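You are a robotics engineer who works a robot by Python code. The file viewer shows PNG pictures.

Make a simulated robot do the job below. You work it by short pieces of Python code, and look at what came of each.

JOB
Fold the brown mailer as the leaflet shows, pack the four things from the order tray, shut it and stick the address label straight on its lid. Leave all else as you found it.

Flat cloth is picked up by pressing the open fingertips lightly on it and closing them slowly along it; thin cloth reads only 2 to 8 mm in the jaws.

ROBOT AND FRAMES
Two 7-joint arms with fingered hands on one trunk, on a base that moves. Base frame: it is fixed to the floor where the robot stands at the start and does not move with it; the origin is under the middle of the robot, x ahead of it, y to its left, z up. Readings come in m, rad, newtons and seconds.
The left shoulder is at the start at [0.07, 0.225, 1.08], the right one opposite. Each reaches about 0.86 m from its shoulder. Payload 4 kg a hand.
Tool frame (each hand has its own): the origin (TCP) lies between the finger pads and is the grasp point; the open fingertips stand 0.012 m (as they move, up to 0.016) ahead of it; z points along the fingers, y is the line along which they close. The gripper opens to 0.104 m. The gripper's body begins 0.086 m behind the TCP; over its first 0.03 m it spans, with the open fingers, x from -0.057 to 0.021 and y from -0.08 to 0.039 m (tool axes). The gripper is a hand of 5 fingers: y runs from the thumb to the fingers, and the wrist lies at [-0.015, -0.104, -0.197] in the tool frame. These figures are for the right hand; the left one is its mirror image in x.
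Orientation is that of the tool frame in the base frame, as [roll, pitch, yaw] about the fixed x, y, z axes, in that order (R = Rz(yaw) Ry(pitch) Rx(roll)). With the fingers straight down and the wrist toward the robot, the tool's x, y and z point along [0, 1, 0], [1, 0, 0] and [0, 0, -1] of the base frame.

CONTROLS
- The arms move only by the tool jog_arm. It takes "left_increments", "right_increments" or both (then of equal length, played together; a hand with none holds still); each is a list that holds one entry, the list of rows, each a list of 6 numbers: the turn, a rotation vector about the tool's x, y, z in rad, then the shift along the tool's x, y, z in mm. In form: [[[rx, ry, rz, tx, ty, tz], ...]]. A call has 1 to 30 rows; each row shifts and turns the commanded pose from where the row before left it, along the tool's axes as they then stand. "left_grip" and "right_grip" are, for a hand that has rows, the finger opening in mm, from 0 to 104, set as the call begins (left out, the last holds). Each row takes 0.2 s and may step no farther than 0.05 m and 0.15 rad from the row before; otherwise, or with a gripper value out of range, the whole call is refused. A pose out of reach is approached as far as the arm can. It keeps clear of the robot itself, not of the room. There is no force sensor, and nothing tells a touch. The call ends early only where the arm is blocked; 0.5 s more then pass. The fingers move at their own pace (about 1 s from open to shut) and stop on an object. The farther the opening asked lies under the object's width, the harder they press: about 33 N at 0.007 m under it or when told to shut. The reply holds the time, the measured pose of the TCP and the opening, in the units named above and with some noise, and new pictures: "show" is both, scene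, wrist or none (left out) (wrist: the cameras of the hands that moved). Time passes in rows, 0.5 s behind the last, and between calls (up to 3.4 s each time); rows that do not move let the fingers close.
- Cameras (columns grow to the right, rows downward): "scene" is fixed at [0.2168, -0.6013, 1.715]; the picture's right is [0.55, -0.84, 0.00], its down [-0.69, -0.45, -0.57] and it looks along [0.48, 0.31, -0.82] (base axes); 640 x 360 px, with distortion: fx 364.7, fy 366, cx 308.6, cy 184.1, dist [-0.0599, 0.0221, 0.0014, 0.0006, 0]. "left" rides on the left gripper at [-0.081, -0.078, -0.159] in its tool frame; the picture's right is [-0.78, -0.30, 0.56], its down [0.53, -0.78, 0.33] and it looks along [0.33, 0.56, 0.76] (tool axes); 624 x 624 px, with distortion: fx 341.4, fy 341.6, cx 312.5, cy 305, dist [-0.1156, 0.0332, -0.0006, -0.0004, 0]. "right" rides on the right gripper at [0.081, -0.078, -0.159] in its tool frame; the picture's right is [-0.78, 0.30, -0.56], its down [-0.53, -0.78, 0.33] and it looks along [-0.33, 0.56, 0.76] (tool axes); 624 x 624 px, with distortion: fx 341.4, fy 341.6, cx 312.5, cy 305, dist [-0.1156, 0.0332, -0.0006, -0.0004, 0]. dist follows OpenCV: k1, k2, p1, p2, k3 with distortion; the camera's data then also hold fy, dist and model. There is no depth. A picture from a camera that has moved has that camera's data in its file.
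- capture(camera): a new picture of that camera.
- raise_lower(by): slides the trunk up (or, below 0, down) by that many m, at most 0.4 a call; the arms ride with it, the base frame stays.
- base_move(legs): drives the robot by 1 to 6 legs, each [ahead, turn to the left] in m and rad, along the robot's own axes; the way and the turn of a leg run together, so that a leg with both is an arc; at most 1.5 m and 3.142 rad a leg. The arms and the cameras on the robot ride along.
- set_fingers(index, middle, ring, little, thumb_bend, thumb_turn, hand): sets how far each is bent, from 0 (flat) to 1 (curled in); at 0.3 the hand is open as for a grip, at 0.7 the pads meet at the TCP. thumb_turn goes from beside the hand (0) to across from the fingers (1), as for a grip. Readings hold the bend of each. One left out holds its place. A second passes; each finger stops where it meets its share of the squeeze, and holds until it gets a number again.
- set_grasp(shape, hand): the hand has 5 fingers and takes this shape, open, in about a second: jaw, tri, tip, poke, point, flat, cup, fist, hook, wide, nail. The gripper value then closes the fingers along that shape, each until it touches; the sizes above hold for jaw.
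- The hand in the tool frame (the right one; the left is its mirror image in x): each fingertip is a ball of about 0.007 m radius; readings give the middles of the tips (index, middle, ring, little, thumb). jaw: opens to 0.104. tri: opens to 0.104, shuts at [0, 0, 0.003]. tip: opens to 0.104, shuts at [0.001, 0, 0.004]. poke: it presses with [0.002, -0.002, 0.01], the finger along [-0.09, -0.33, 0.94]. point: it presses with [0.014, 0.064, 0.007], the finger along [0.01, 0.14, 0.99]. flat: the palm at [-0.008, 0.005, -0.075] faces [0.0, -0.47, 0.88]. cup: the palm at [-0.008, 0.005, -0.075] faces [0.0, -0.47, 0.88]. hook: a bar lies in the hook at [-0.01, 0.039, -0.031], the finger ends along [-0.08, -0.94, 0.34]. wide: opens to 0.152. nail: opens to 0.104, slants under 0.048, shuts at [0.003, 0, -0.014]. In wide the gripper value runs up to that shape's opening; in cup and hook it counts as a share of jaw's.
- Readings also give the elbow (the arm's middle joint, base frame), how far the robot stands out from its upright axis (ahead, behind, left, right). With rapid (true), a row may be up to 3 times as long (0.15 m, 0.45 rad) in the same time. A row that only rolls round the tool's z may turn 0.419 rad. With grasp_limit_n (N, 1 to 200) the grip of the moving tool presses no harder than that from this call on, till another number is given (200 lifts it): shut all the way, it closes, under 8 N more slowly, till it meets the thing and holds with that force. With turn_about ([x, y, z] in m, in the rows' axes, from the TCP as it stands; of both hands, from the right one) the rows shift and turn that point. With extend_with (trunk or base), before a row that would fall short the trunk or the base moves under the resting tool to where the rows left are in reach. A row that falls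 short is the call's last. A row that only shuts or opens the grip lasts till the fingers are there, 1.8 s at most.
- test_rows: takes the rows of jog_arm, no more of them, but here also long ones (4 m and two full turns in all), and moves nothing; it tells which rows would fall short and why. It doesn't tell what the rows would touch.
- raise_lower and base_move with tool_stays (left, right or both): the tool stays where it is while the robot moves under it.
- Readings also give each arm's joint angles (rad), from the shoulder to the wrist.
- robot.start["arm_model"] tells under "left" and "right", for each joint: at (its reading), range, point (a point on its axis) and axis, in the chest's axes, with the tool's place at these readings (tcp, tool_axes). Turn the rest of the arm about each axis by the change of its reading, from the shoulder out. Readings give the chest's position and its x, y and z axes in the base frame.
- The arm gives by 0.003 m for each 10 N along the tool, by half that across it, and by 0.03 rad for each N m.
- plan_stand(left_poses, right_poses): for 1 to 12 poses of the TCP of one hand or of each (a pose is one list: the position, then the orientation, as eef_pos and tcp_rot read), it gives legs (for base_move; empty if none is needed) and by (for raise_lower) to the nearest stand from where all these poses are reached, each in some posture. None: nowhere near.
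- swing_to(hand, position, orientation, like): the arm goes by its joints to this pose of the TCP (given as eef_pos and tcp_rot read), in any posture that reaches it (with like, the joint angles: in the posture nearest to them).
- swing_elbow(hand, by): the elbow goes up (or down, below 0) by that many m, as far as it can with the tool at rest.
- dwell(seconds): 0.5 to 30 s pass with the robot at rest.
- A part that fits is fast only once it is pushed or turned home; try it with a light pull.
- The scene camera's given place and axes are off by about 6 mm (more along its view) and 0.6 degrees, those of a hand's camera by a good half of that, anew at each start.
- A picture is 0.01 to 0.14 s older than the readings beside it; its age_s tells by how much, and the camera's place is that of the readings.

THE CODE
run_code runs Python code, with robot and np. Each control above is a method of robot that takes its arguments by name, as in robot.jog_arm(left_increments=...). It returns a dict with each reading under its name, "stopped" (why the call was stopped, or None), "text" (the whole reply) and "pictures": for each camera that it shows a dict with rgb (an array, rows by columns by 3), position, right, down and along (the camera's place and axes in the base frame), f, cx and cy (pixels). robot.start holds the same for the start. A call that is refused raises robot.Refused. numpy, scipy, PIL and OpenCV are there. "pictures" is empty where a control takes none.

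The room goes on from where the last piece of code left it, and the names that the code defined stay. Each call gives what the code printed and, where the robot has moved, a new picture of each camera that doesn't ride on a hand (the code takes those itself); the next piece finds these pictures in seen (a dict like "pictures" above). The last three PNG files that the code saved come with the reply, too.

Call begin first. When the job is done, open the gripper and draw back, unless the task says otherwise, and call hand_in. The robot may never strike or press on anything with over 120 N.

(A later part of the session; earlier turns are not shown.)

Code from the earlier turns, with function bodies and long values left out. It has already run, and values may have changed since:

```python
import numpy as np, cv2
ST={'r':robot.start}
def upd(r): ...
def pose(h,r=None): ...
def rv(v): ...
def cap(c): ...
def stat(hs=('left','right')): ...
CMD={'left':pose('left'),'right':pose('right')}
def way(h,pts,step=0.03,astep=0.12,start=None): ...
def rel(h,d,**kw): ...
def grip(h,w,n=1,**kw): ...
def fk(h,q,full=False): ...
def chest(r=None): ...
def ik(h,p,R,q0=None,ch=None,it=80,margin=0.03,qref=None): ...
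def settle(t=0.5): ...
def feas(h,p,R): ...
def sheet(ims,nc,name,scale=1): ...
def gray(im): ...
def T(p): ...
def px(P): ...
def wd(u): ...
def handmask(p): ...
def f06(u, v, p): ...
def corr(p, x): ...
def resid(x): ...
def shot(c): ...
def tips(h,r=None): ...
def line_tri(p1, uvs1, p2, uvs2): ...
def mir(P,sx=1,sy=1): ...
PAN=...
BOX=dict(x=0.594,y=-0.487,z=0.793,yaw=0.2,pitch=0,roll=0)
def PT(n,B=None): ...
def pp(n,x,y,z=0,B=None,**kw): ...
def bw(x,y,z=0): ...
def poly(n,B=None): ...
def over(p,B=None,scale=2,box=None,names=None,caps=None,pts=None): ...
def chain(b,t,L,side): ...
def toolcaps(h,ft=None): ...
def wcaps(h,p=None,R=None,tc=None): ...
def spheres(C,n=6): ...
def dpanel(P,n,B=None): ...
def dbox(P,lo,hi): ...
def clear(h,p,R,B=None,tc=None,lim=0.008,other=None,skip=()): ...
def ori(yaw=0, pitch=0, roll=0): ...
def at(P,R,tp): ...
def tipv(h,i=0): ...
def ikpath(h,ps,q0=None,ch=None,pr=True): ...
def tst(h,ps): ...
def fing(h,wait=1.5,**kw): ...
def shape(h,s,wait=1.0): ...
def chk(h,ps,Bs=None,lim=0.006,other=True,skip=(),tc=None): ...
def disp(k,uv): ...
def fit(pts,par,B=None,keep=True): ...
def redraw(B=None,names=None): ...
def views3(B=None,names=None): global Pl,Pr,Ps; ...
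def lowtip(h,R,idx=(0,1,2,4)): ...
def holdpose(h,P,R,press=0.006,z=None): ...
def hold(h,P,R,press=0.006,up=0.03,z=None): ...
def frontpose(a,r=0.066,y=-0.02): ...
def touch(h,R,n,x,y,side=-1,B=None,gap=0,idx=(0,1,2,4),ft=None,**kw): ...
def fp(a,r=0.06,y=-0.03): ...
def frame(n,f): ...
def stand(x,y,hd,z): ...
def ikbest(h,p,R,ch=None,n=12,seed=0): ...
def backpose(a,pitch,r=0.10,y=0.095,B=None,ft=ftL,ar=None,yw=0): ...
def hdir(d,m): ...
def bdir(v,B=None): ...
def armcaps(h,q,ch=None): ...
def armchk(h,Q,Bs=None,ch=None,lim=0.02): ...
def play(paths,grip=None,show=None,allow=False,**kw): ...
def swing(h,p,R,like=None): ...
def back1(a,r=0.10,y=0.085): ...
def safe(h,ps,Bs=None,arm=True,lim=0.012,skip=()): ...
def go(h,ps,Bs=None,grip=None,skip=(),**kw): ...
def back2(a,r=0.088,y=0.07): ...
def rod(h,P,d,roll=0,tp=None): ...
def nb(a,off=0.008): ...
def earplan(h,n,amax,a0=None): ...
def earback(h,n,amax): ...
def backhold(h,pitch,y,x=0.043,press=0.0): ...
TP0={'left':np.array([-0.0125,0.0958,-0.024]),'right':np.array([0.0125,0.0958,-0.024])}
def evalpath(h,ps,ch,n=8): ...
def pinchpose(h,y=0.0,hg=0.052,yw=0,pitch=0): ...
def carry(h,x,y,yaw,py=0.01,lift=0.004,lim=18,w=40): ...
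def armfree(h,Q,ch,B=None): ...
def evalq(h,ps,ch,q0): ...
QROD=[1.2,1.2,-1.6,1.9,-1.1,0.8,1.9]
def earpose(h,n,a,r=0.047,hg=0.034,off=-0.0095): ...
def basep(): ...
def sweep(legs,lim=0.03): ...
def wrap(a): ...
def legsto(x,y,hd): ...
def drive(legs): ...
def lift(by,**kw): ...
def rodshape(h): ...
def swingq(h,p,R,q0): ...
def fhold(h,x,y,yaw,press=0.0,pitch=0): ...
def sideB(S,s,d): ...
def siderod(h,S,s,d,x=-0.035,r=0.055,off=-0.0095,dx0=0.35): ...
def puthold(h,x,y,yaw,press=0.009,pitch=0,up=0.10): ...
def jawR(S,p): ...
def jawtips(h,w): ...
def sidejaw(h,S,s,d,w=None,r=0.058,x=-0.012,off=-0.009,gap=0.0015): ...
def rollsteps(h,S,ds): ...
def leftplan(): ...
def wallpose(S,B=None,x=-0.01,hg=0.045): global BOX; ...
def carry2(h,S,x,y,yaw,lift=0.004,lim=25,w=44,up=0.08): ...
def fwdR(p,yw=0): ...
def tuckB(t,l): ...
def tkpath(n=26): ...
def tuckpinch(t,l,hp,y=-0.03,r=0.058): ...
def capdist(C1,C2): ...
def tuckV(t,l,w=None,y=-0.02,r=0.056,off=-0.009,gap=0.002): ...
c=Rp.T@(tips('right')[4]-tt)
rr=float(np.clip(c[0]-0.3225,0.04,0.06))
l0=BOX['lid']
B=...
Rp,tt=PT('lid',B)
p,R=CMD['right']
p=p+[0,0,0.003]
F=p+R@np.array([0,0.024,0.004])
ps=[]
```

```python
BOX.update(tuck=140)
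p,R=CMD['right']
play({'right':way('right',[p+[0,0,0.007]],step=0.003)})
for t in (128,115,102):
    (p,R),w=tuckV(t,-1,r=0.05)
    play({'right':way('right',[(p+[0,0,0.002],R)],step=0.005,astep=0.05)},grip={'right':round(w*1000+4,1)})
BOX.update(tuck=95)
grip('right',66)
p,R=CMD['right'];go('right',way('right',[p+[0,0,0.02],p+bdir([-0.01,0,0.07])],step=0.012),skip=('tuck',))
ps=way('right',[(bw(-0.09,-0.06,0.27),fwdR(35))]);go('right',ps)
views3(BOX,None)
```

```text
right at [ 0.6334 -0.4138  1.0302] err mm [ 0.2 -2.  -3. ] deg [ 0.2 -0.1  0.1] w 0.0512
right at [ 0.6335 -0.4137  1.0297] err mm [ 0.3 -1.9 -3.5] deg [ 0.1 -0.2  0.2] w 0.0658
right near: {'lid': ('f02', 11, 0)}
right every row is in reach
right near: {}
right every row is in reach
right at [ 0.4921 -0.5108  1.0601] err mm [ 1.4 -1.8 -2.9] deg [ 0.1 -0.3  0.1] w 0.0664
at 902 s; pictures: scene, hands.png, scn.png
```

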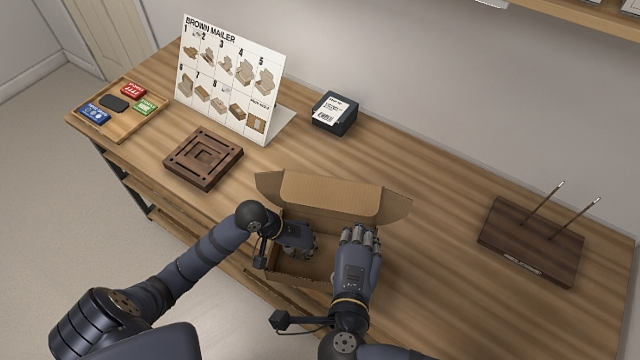

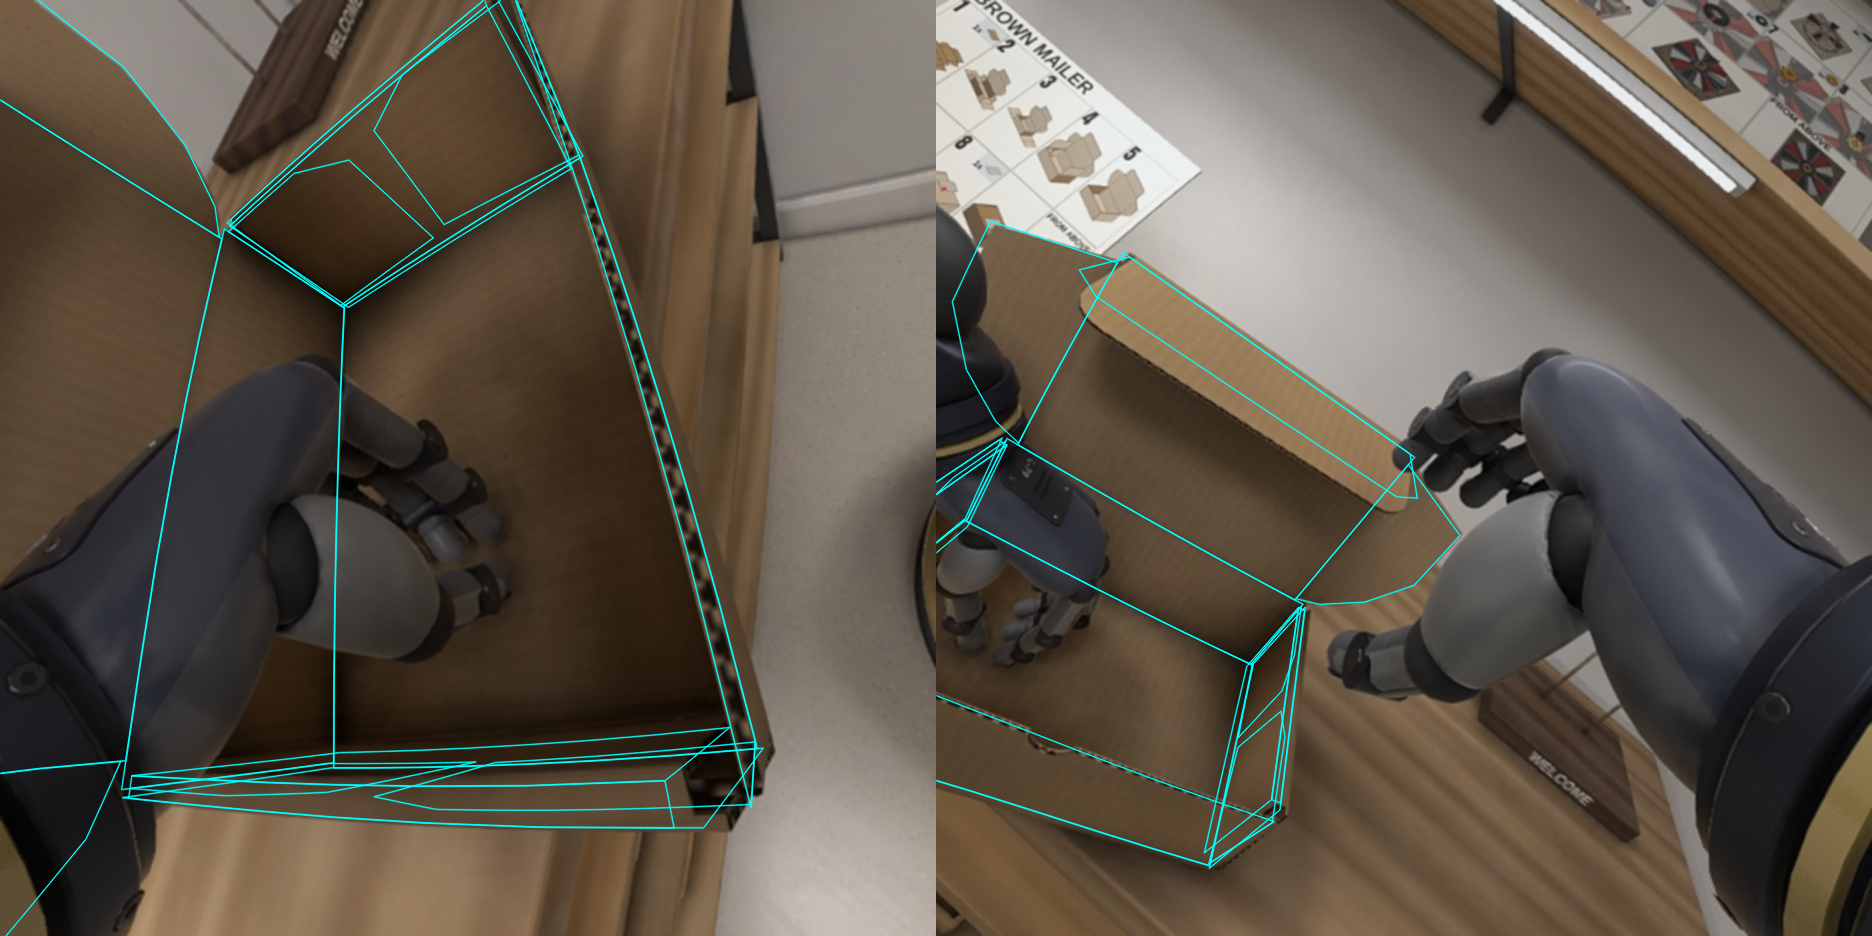

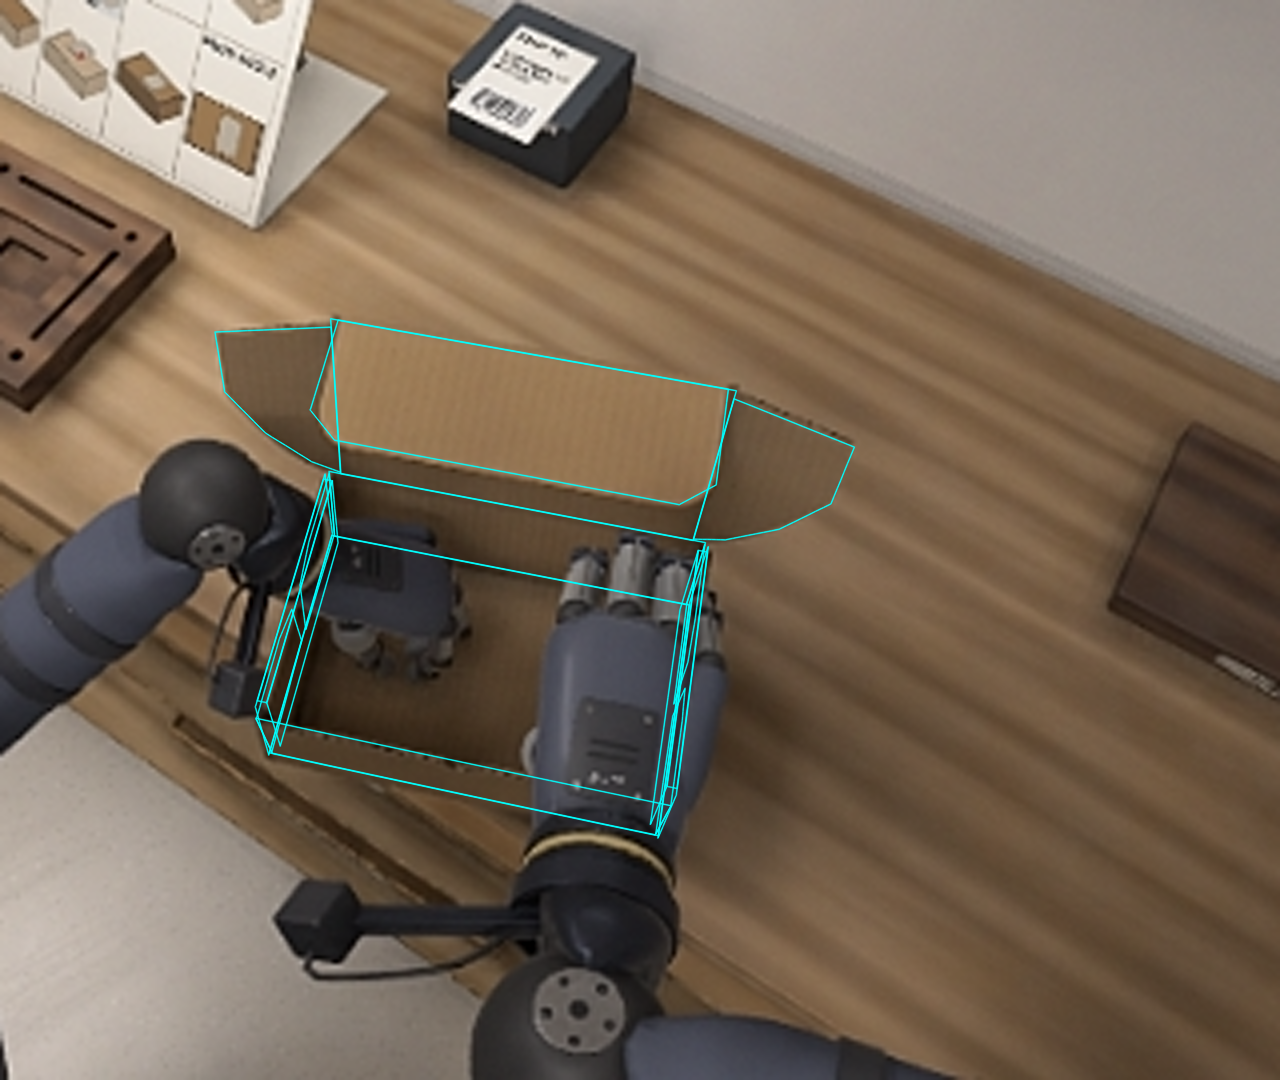

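```python
BOX.update(tuck=103,lid=-1.3,y=BOX['y']-0.001)
PAN['tuck']=PAN['tuck'][:3]+([(0.3225,-0.109),(0.385,-0.109),(0.402,-0.092),(0.402,0.092),(0.385,0.109),(0.3225,0.109)],)
def go2(h,ps,Bs=None,ok=(),mind=2,grip=None,**kw):
    w=safe(h,ps,Bs)
    bad={k:v for k,v in w.items() if v[1]<mind and k not in ok}
    if bad: raise RuntimeError('would touch %s'%bad)
    return play({h:ps},grip=None if grip is None else {h:grip},**kw)
def wingpose(h,n,a,r=0.047,hg=0.066,off=-0.0095,B=None):
    s=1 if n[1]=='L' else -1
    dx=np.interp(a,[0,45,90,140],[-0.5,-0.35,-0.05,0.2])
    return rod(h,pp(n,0.1645+hg,s*(0.1175+r),off,dict(B or BOX,**{n:a})),[dx,-s,-0.35],tp=TP0[h])
p,R=CMD['right'];go2('right',way('right',[(bw(-0.13,-0.12,0.2),fwdR(10))]),grip=6)
p,R=CMD['left']
go2('left',way('left',[p+[0,0,0.015],p+bdir([-0.035,0,0.05]),p+bdir([-0.05,0.0,0.12])],step=0.015),ok=('floor','table'))
pw=[wingpose('left','wL',a) for a in (0,30,60,90,115,138)]
o=evalq('left',pw,chest(),QROD);print(o and (np.round(o[:4],2),np.round(o[4],2)))
p,R=wingpose('left','wL',0,off=-0.028)
ps=way('left',[(bw(-0.07,0.2,0.15),jawR('L',15)),(p+bdir([-0.08,0.13,0.02]),R)])
go2('left',ps);rodshape('left');stat()
```

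```text
right near: {}
right every row is in reach
left near: {'floor': ('f12', -2, 0), 'table': ('f12', 0, 0)}
left every row is in reach
(array([0.46, 0.38, 0.58, 0.12]), array([[ 1.25,  1.09, -1.43,  0.99, -0.6 ,  1.55,  1.36],
       [ 1.22,  1.24, -1.42,  1.26, -0.58,  1.37,  1.44],
       [ 1.19,  1.39, -1.43,  1.53, -0.58,  1.13,  1.56],
       [ 1.16,  1.51, -1.45,  1.79, -0.63,  0.83,  1.74],
       [ 1.16,  1.54, -1.47,  1.92, -0.73,  0.63,  1.91],
       [ 1.16,  1.54, -1.48,  2.01, -0.89,  0.48,  2.13]]))
left near: {}
left every row is in reach
left at [ 0.5021 -0.0524  0.9019] err mm [-2.8  1.9 -0.1] deg [-0.3  0.  -0.2] w 0.0067
left [ 0.5019 -0.0529  0.902 ] [ 2.764 -0.002 -0.099] w 0.057 q [ 0.344  1.189 -0.11   1.164 -0.983  1.89   1.47 ] elb [0.2352, 0.0292, 1.0328]
right [ 0.4783 -0.5811  0.9917] [ 2.961 -0.003  1.938] w 0.0074 q [ 1.81   0.74  -1.716  2.389  0.895 -1.183  1.365] elb [0.3172, -0.9508, 1.2]
t 912.3 base [0.0473, -0.4844, -0.113] chest [0.0477, -0.4847, 1.1424]
at 912 s; pictures: scene
```

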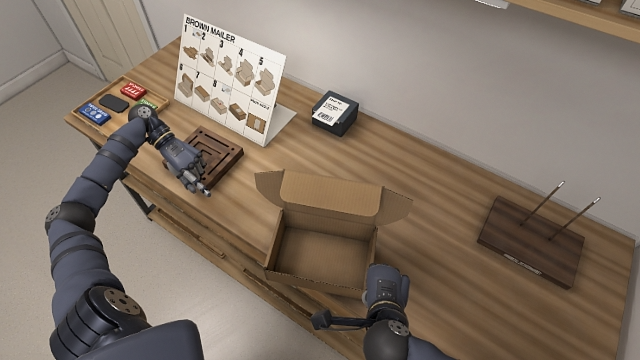

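```python
def elbow(h,by):
    r=upd(robot.swing_elbow(hand=h,by=float(by)));settle();print(h,np.array(ST['r'][h+'_joint angles']),ST['r'][h+'_elbow'])
elbow('left',0.12)
def puthold2(h,x,y,yaw=0,press=0.009):
    P,R=fhold(h,x,y,yaw,-0.005);P2,_=fhold(h,x,y,yaw,press);Pa,_=fhold(h,-0.045,y,yaw,-0.105);Pb,_=fhold(h,-0.01,y,yaw,-0.05)
    ps=way(h,[(Pa,R)]);ps+=way(h,[Pb,P],start=ps[-1],step=0.02);ps+=way(h,[P2],start=ps[-1],step=0.004)
    go2(h,ps,ok=('floor','table'))
puthold2('right',0.035,-0.015)
p,R=wingpose('left','wL',0,off=-0.028)
ps=way('left',[(p+bdir([0.0,0.08,0.01]),R),(p,R)],step=0.02);ps+=way('left',[wingpose('left','wL',0)],start=ps[-1],step=0.008);Bs=[BOX]*len(ps)
angs=list(np.arange(0,71,7))
ps+=[wingpose('left','wL',a) for a in angs];Bs+=[dict(BOX,wL=a) for a in angs]
go2('left',ps,Bs,ok=('wL',));BOX['wL']=70
views3(BOX,None);print(tipv('left'));stat()
```

```text
left [ 1.669  1.417 -2.019  1.164 -0.443  1.627  1.161] [0.2449, 0.0445, 1.1424]
right near: {'floor': ('t2', -8, 17), 'table': ('f02', -7, 17), 'back': ('f10', 12, 15)}
right every row is in reach
right at [ 0.584  -0.4235  0.805 ] err mm [2.5 1.2 8.9] deg [ 0.  -0.4  0.3] w 0.0051
left near: {'wL': ('f02', 1, 20)}
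left every row is in reach
left at [ 0.543  -0.1871  0.89  ] err mm [-3.6  1.   0.5] deg [-0.3  0.2  0.4] w 0.0596
[-0.0149  0.0979 -0.028 ]
left [ 0.543  -0.1871  0.89  ] [2.788 0.004 0.19 ] w 0.0596 q [ 1.677  1.422 -2.016  1.611 -0.471  0.99   1.527] elb [0.2448, 0.0459, 1.1424]
right [ 0.5858 -0.4247  0.8043] [3.137 0.003 1.936] w 0.0056 q [ 1.449  0.086 -1.866  1.534  0.796 -0.99   1.3  ] elb [0.4149, -0.7629, 1.1006]
t 925.4 base [0.0473, -0.4844, -0.113] chest [0.0453, -0.4849, 1.1441]
at 926 s; pictures: scene, hands.png, scn.png
```

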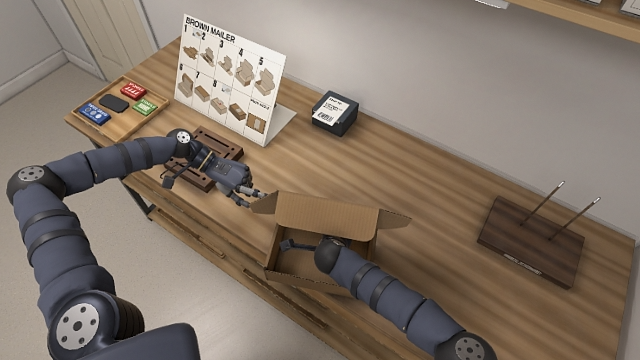

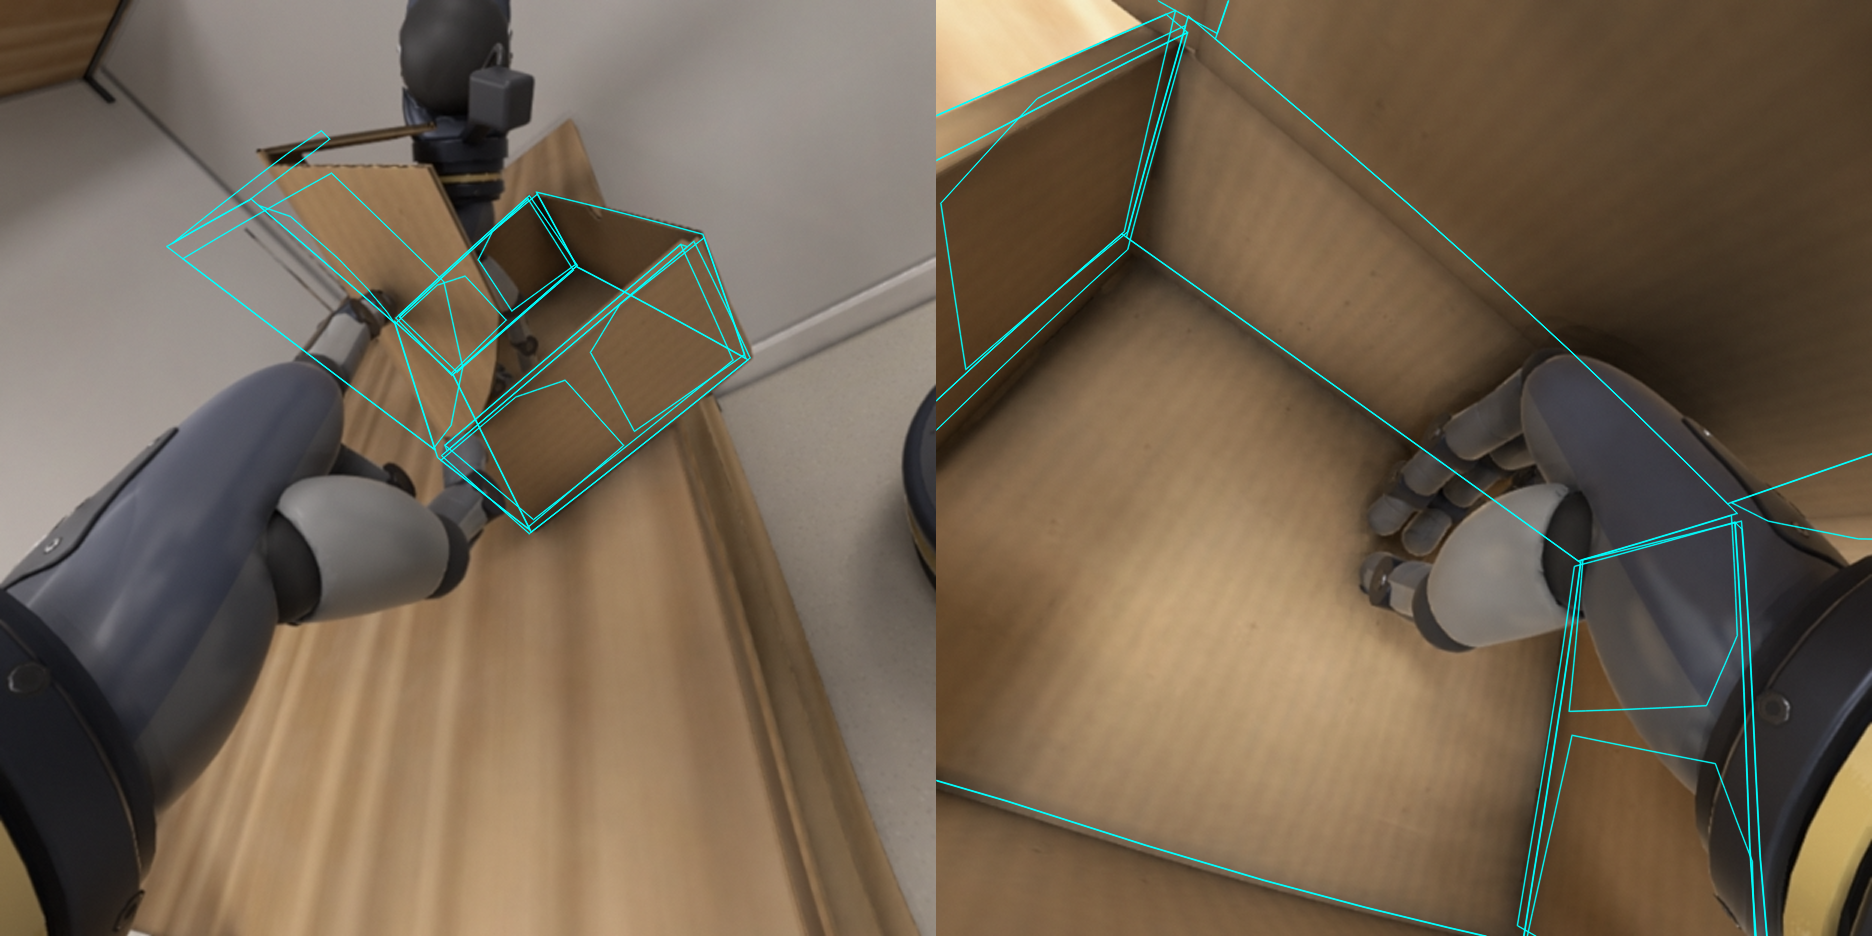

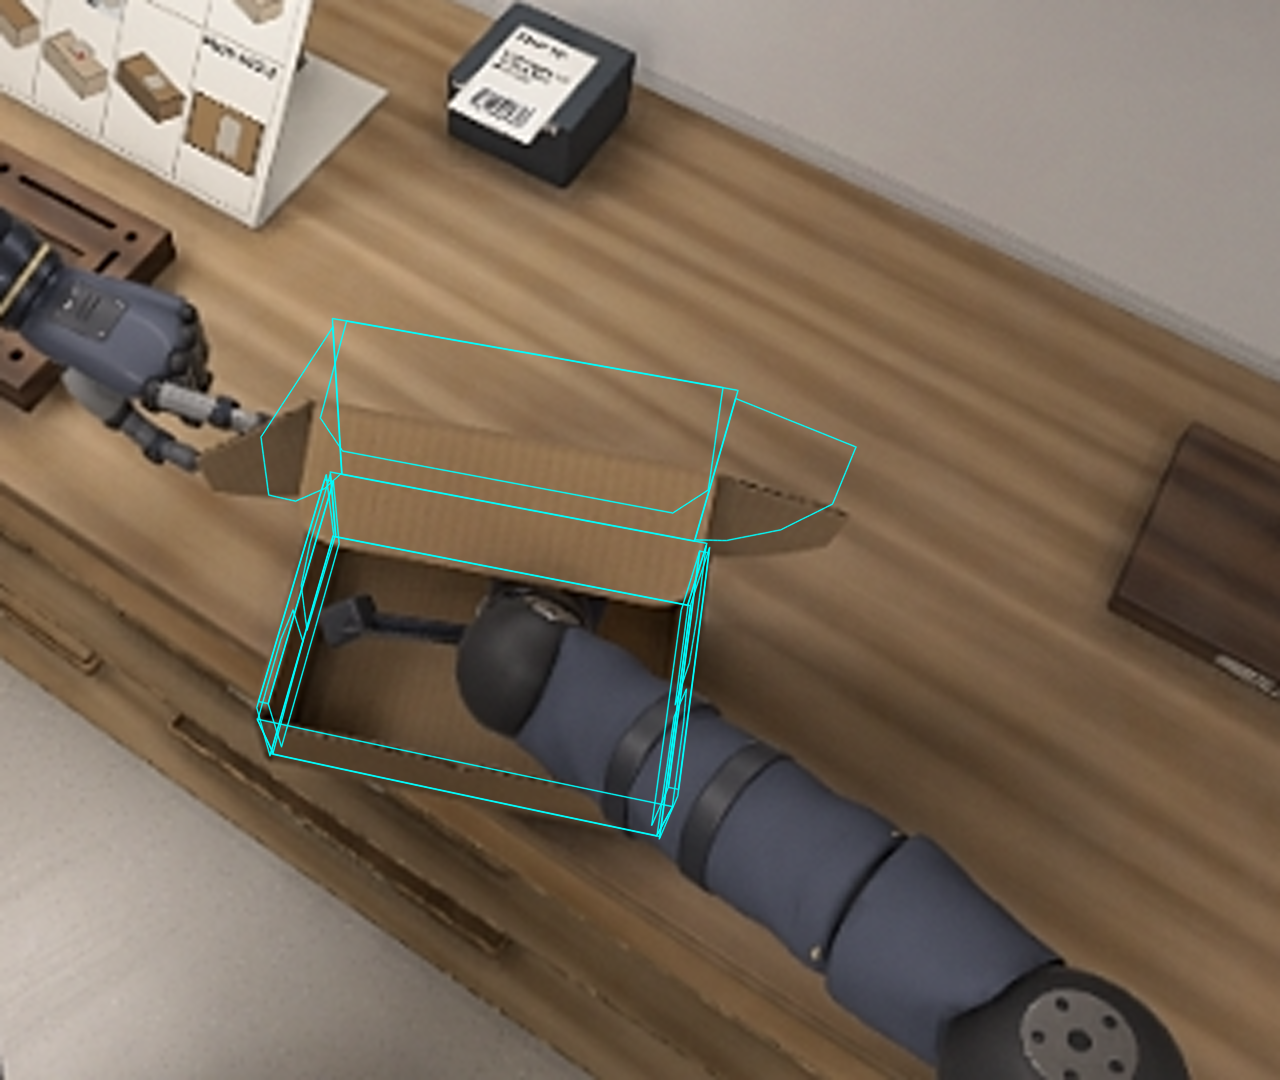

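```python
B=fit([('h',(258,151),'lid',(0.3225,0.1175)),('h',(435,167),'wL',(0.291,0.191)),('s',(199,458),'wL',(0.291,0.191)),('s',(847,514),'wR',(0.291,-0.191)),('s',(314,402),'lid',(0.3225,0.1175))],['lid','wL'],BOX,True)
Rp,tt=PT('wL',BOX);print(Rp.T@(tips('left')[0]-tt))
p,R=CMD['left']
go('left',way('left',[p+bdir([0.02,0.02,0.005]),p+bdir([0.045,0.06,0.01])],step=0.01))
BOX.update(lid=14,wL=30)
views3(BOX,None)
```

```text
{'lid': 17.8, 'wL': 48.7} res [7.2 5.7 8.4 0.8 1.9]
[ 0.2467  0.1506 -0.007 ]
left near: {'wL': ('f02', 8, 0)}
left every row is in reach
at 929 s; pictures: scene, hands.png, scn.png
```

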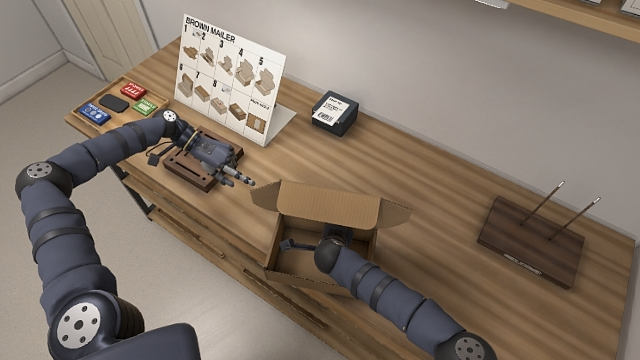

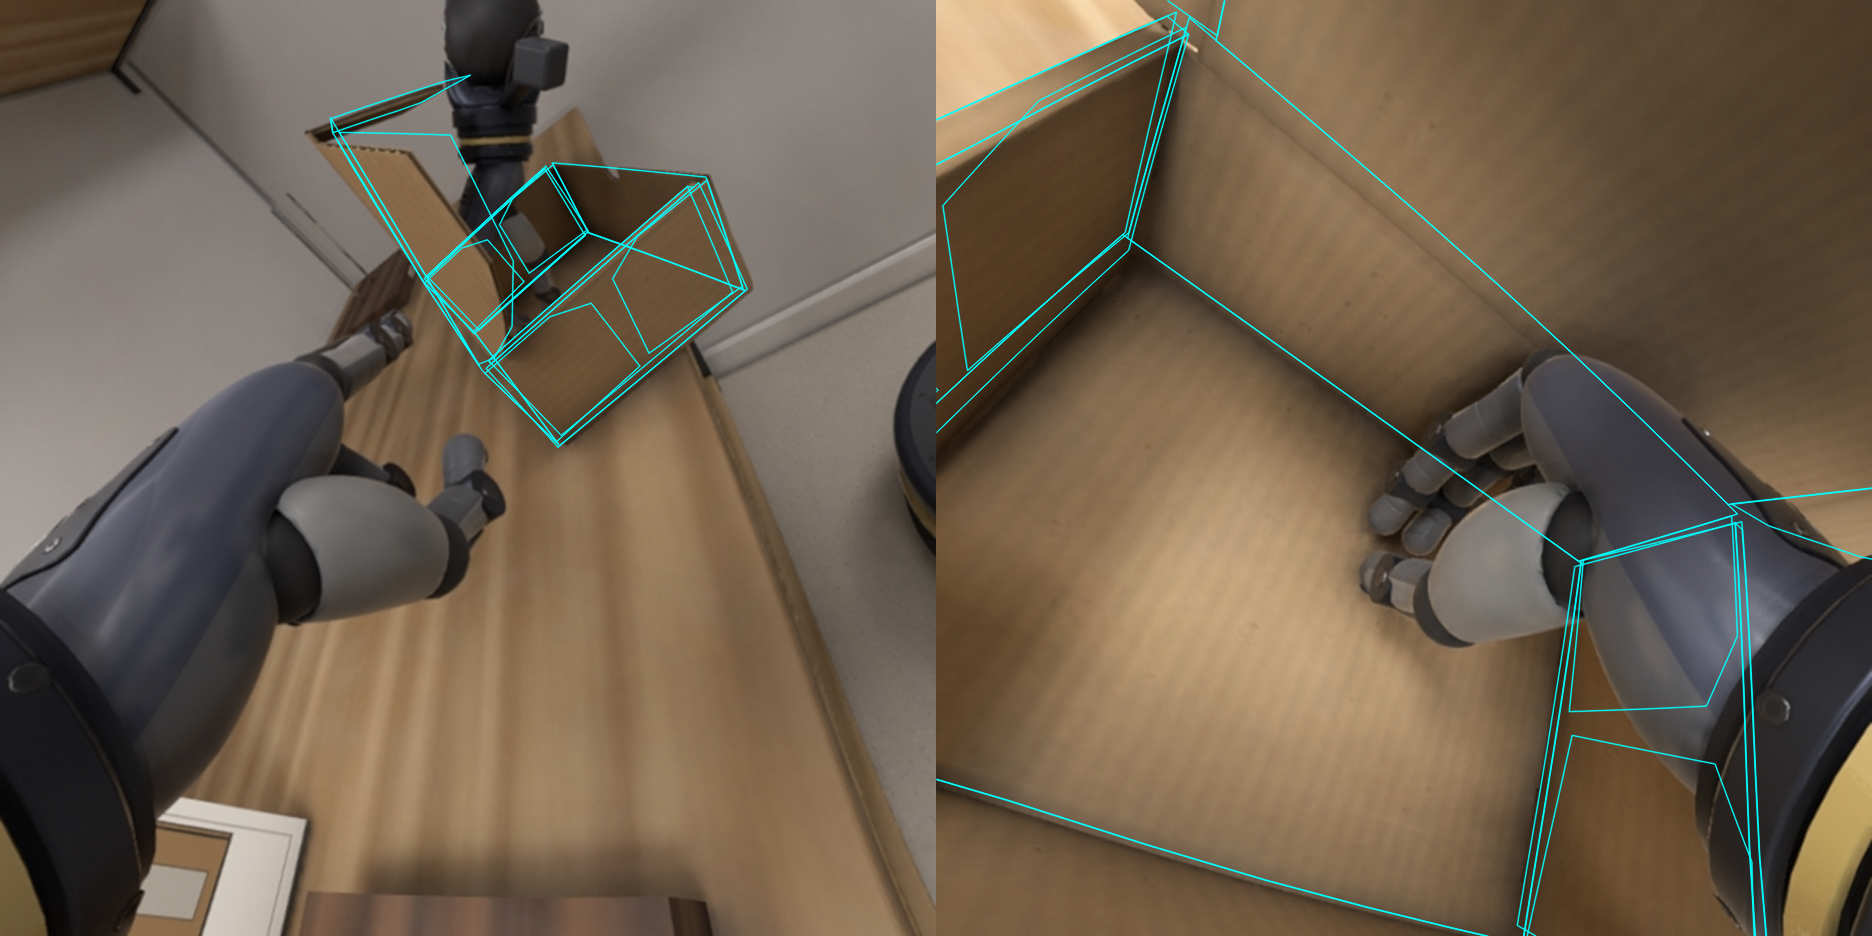

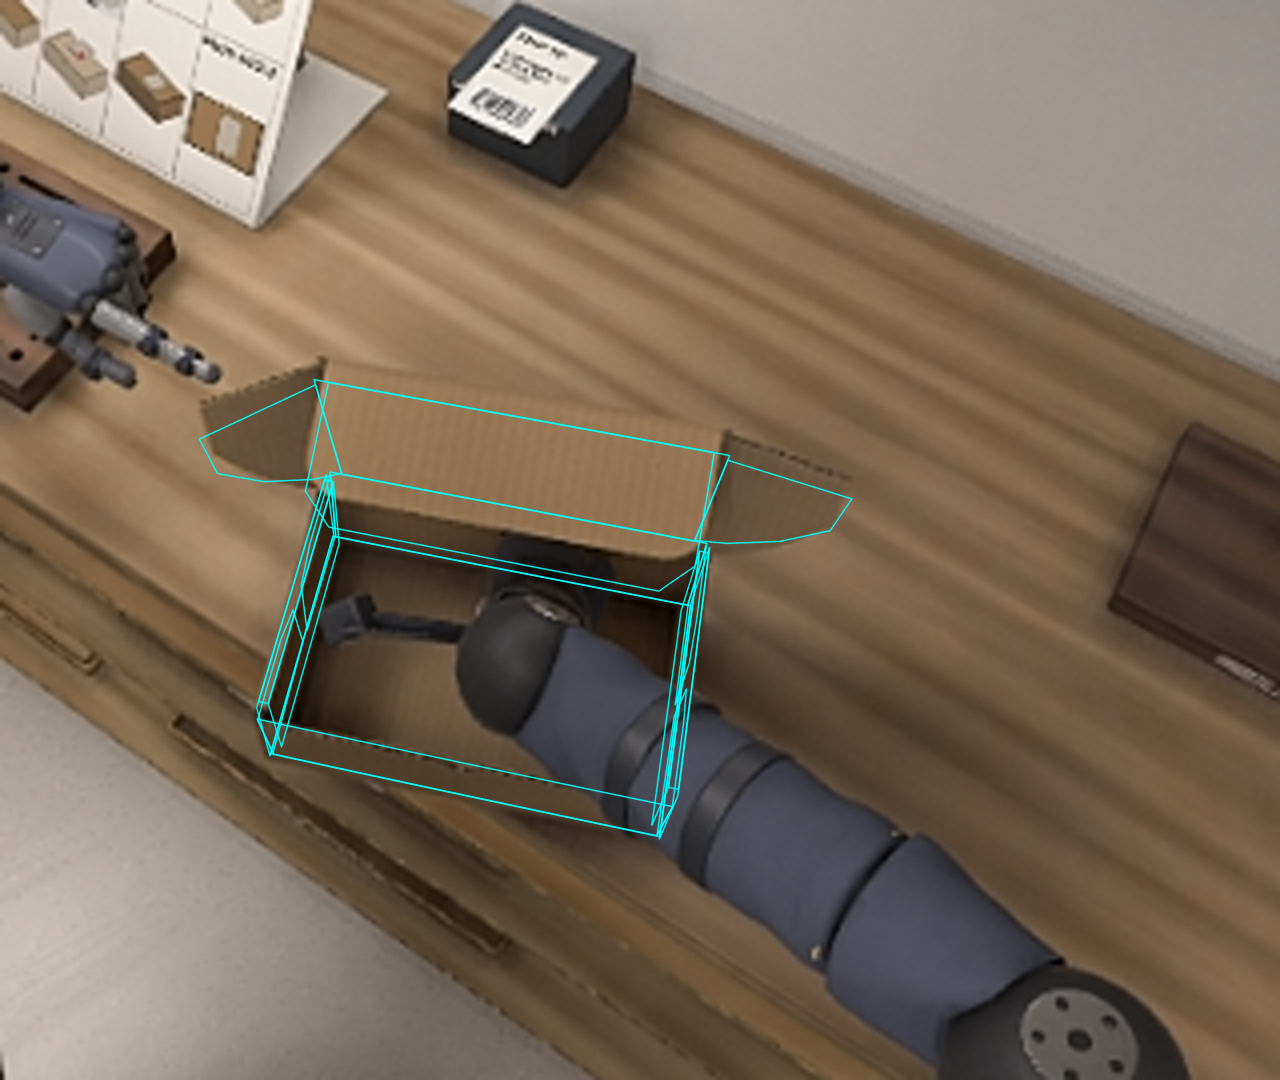

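```python
fit([('h',(306,132),'lid',(0.3225,0.1175)),('h',(414,153),'wL',(0.291,0.191)),('s',(200,403),'wL',(0.291,0.191)),('s',(852,478),'wR',(0.291,-0.191)),('s',(322,358),'lid',(0.3225,0.1175)),('h',(753,289),'floor',(-0.0815,0.1275)),('h',(710,175),'front',(-0.1645,0.1255)),('h',(560,447),'floor',(0.0815,0.1275)),('h',(553,161),'front',(-0.1645,-0.1255))],['lid','wL','x','y','yaw'],BOX,True)
def wB(n,a,l0): return dict(BOX,**{n:a,'lid':np.interp(a,[20,42,60,95,135],[l0,16,16,8,2])})
a0=BOX['wL'];l0=BOX['lid']
def wp(h,n,a,off=-0.0095): return wingpose(h,n,a,r=0.052,hg=0.075,off=off,B=wB(n,a,l0))
ps=way('left',[wp('left','wL',a0,-0.025)],step=0.015);ps+=way('left',[wp('left','wL',a0)],start=ps[-1],step=0.008);Bs=[BOX]*len(ps)
angs=list(np.arange(a0,96,6))
ps+=[wp('left','wL',a) for a in angs];Bs+=[wB('wL',a,l0) for a in angs]
go2('left',ps,Bs,ok=('wL',));BOX.update(Bs[-1])
views3(BOX,None);print(tipv('left'))
```

```text
{'lid': 8.6, 'wL': 24.2, 'x': 0.5513, 'y': -0.4198, 'yaw': 20.9} res [1.4 1.2 1.5 1.  1.7 2.7 0.3 1.3 0.4]
left near: {'wL': ('f02', 0, 4)}
left every row is in reach
[-0.0137  0.103  -0.0329]
at 932 s; pictures: scene, hands.png, scn.png
```

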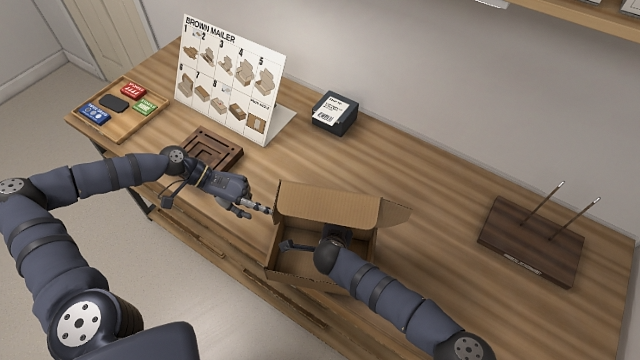

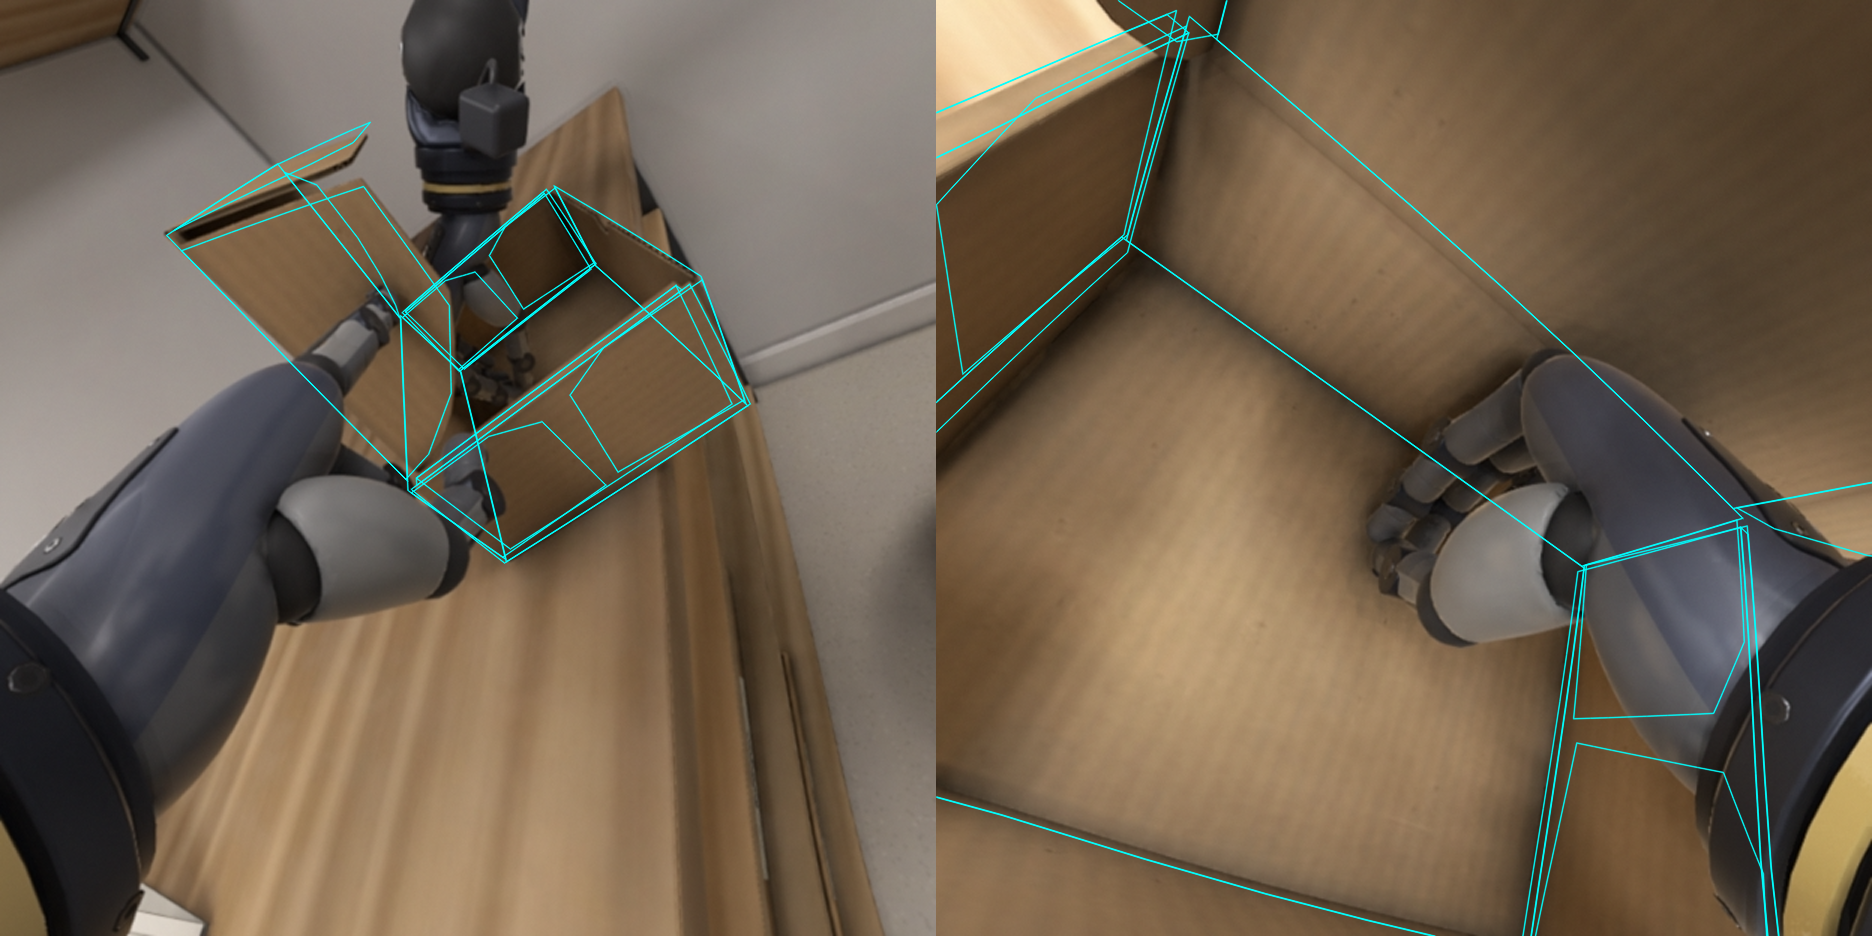

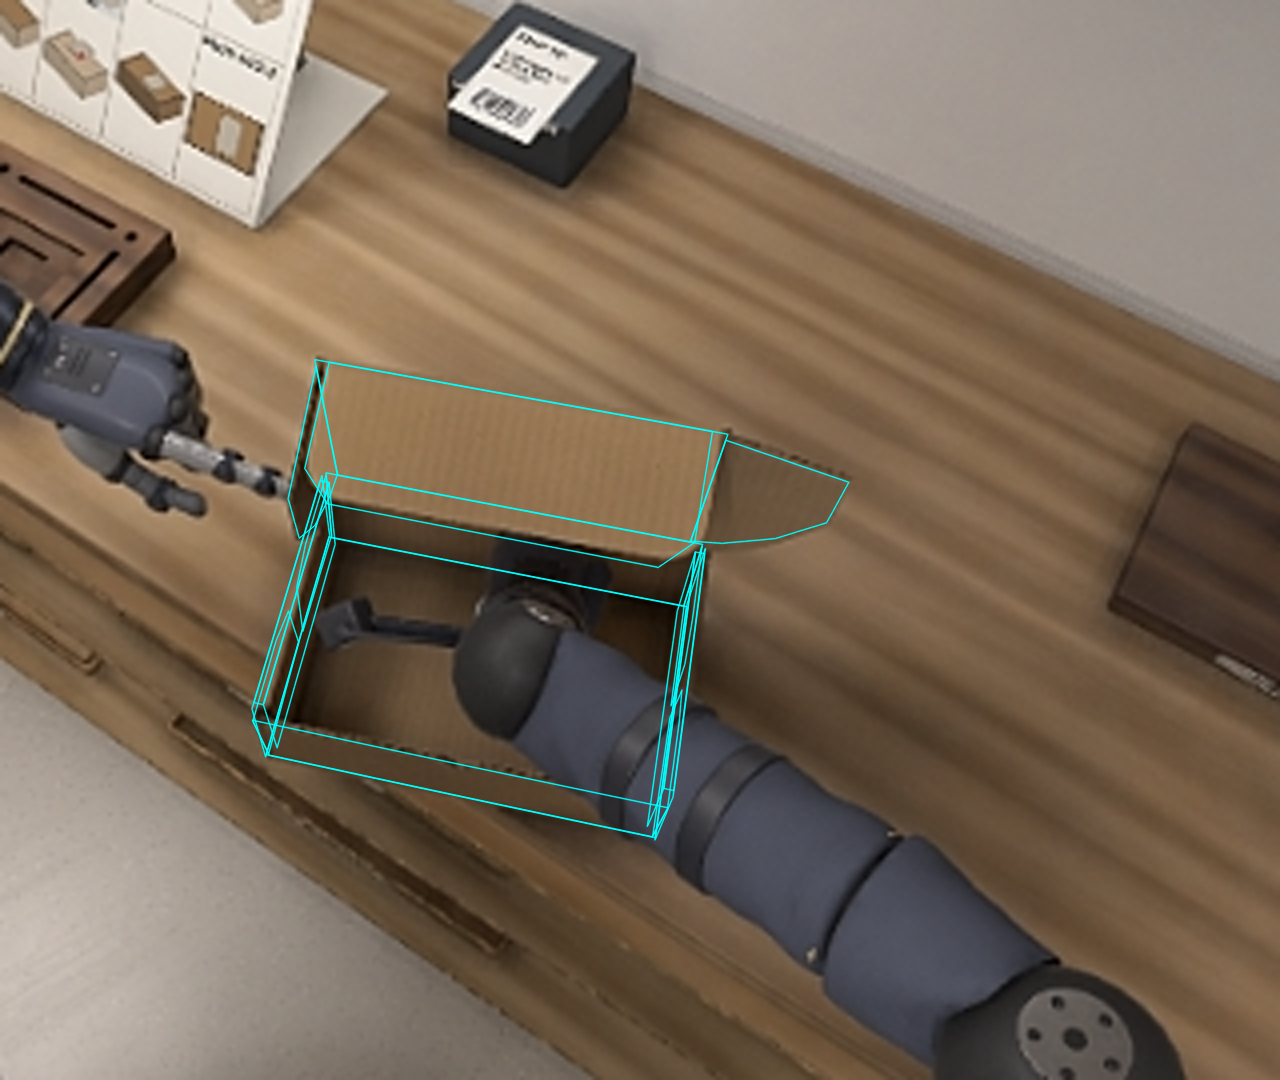

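```python
def wB(n,a,l0): return dict(BOX,**{n:a,'lid':np.interp(a,[20,42,60,92,135],[l0,16,16,8,-2])})
angs=list(np.arange(96,139,6))
go2('left',[wp('left','wL',a) for a in angs],[wB('wL',a,l0) for a in angs],ok=('wL',));BOX.update(wB('wL',138,l0))
views3(BOX,None);print(tipv('left'))
```

```text
left near: {'wL': ('f02', -2, 0)}
left every row is in reach
[-0.0163  0.0881 -0.0173]
at 936 s; pictures: scene, hands.png, scn.png
```

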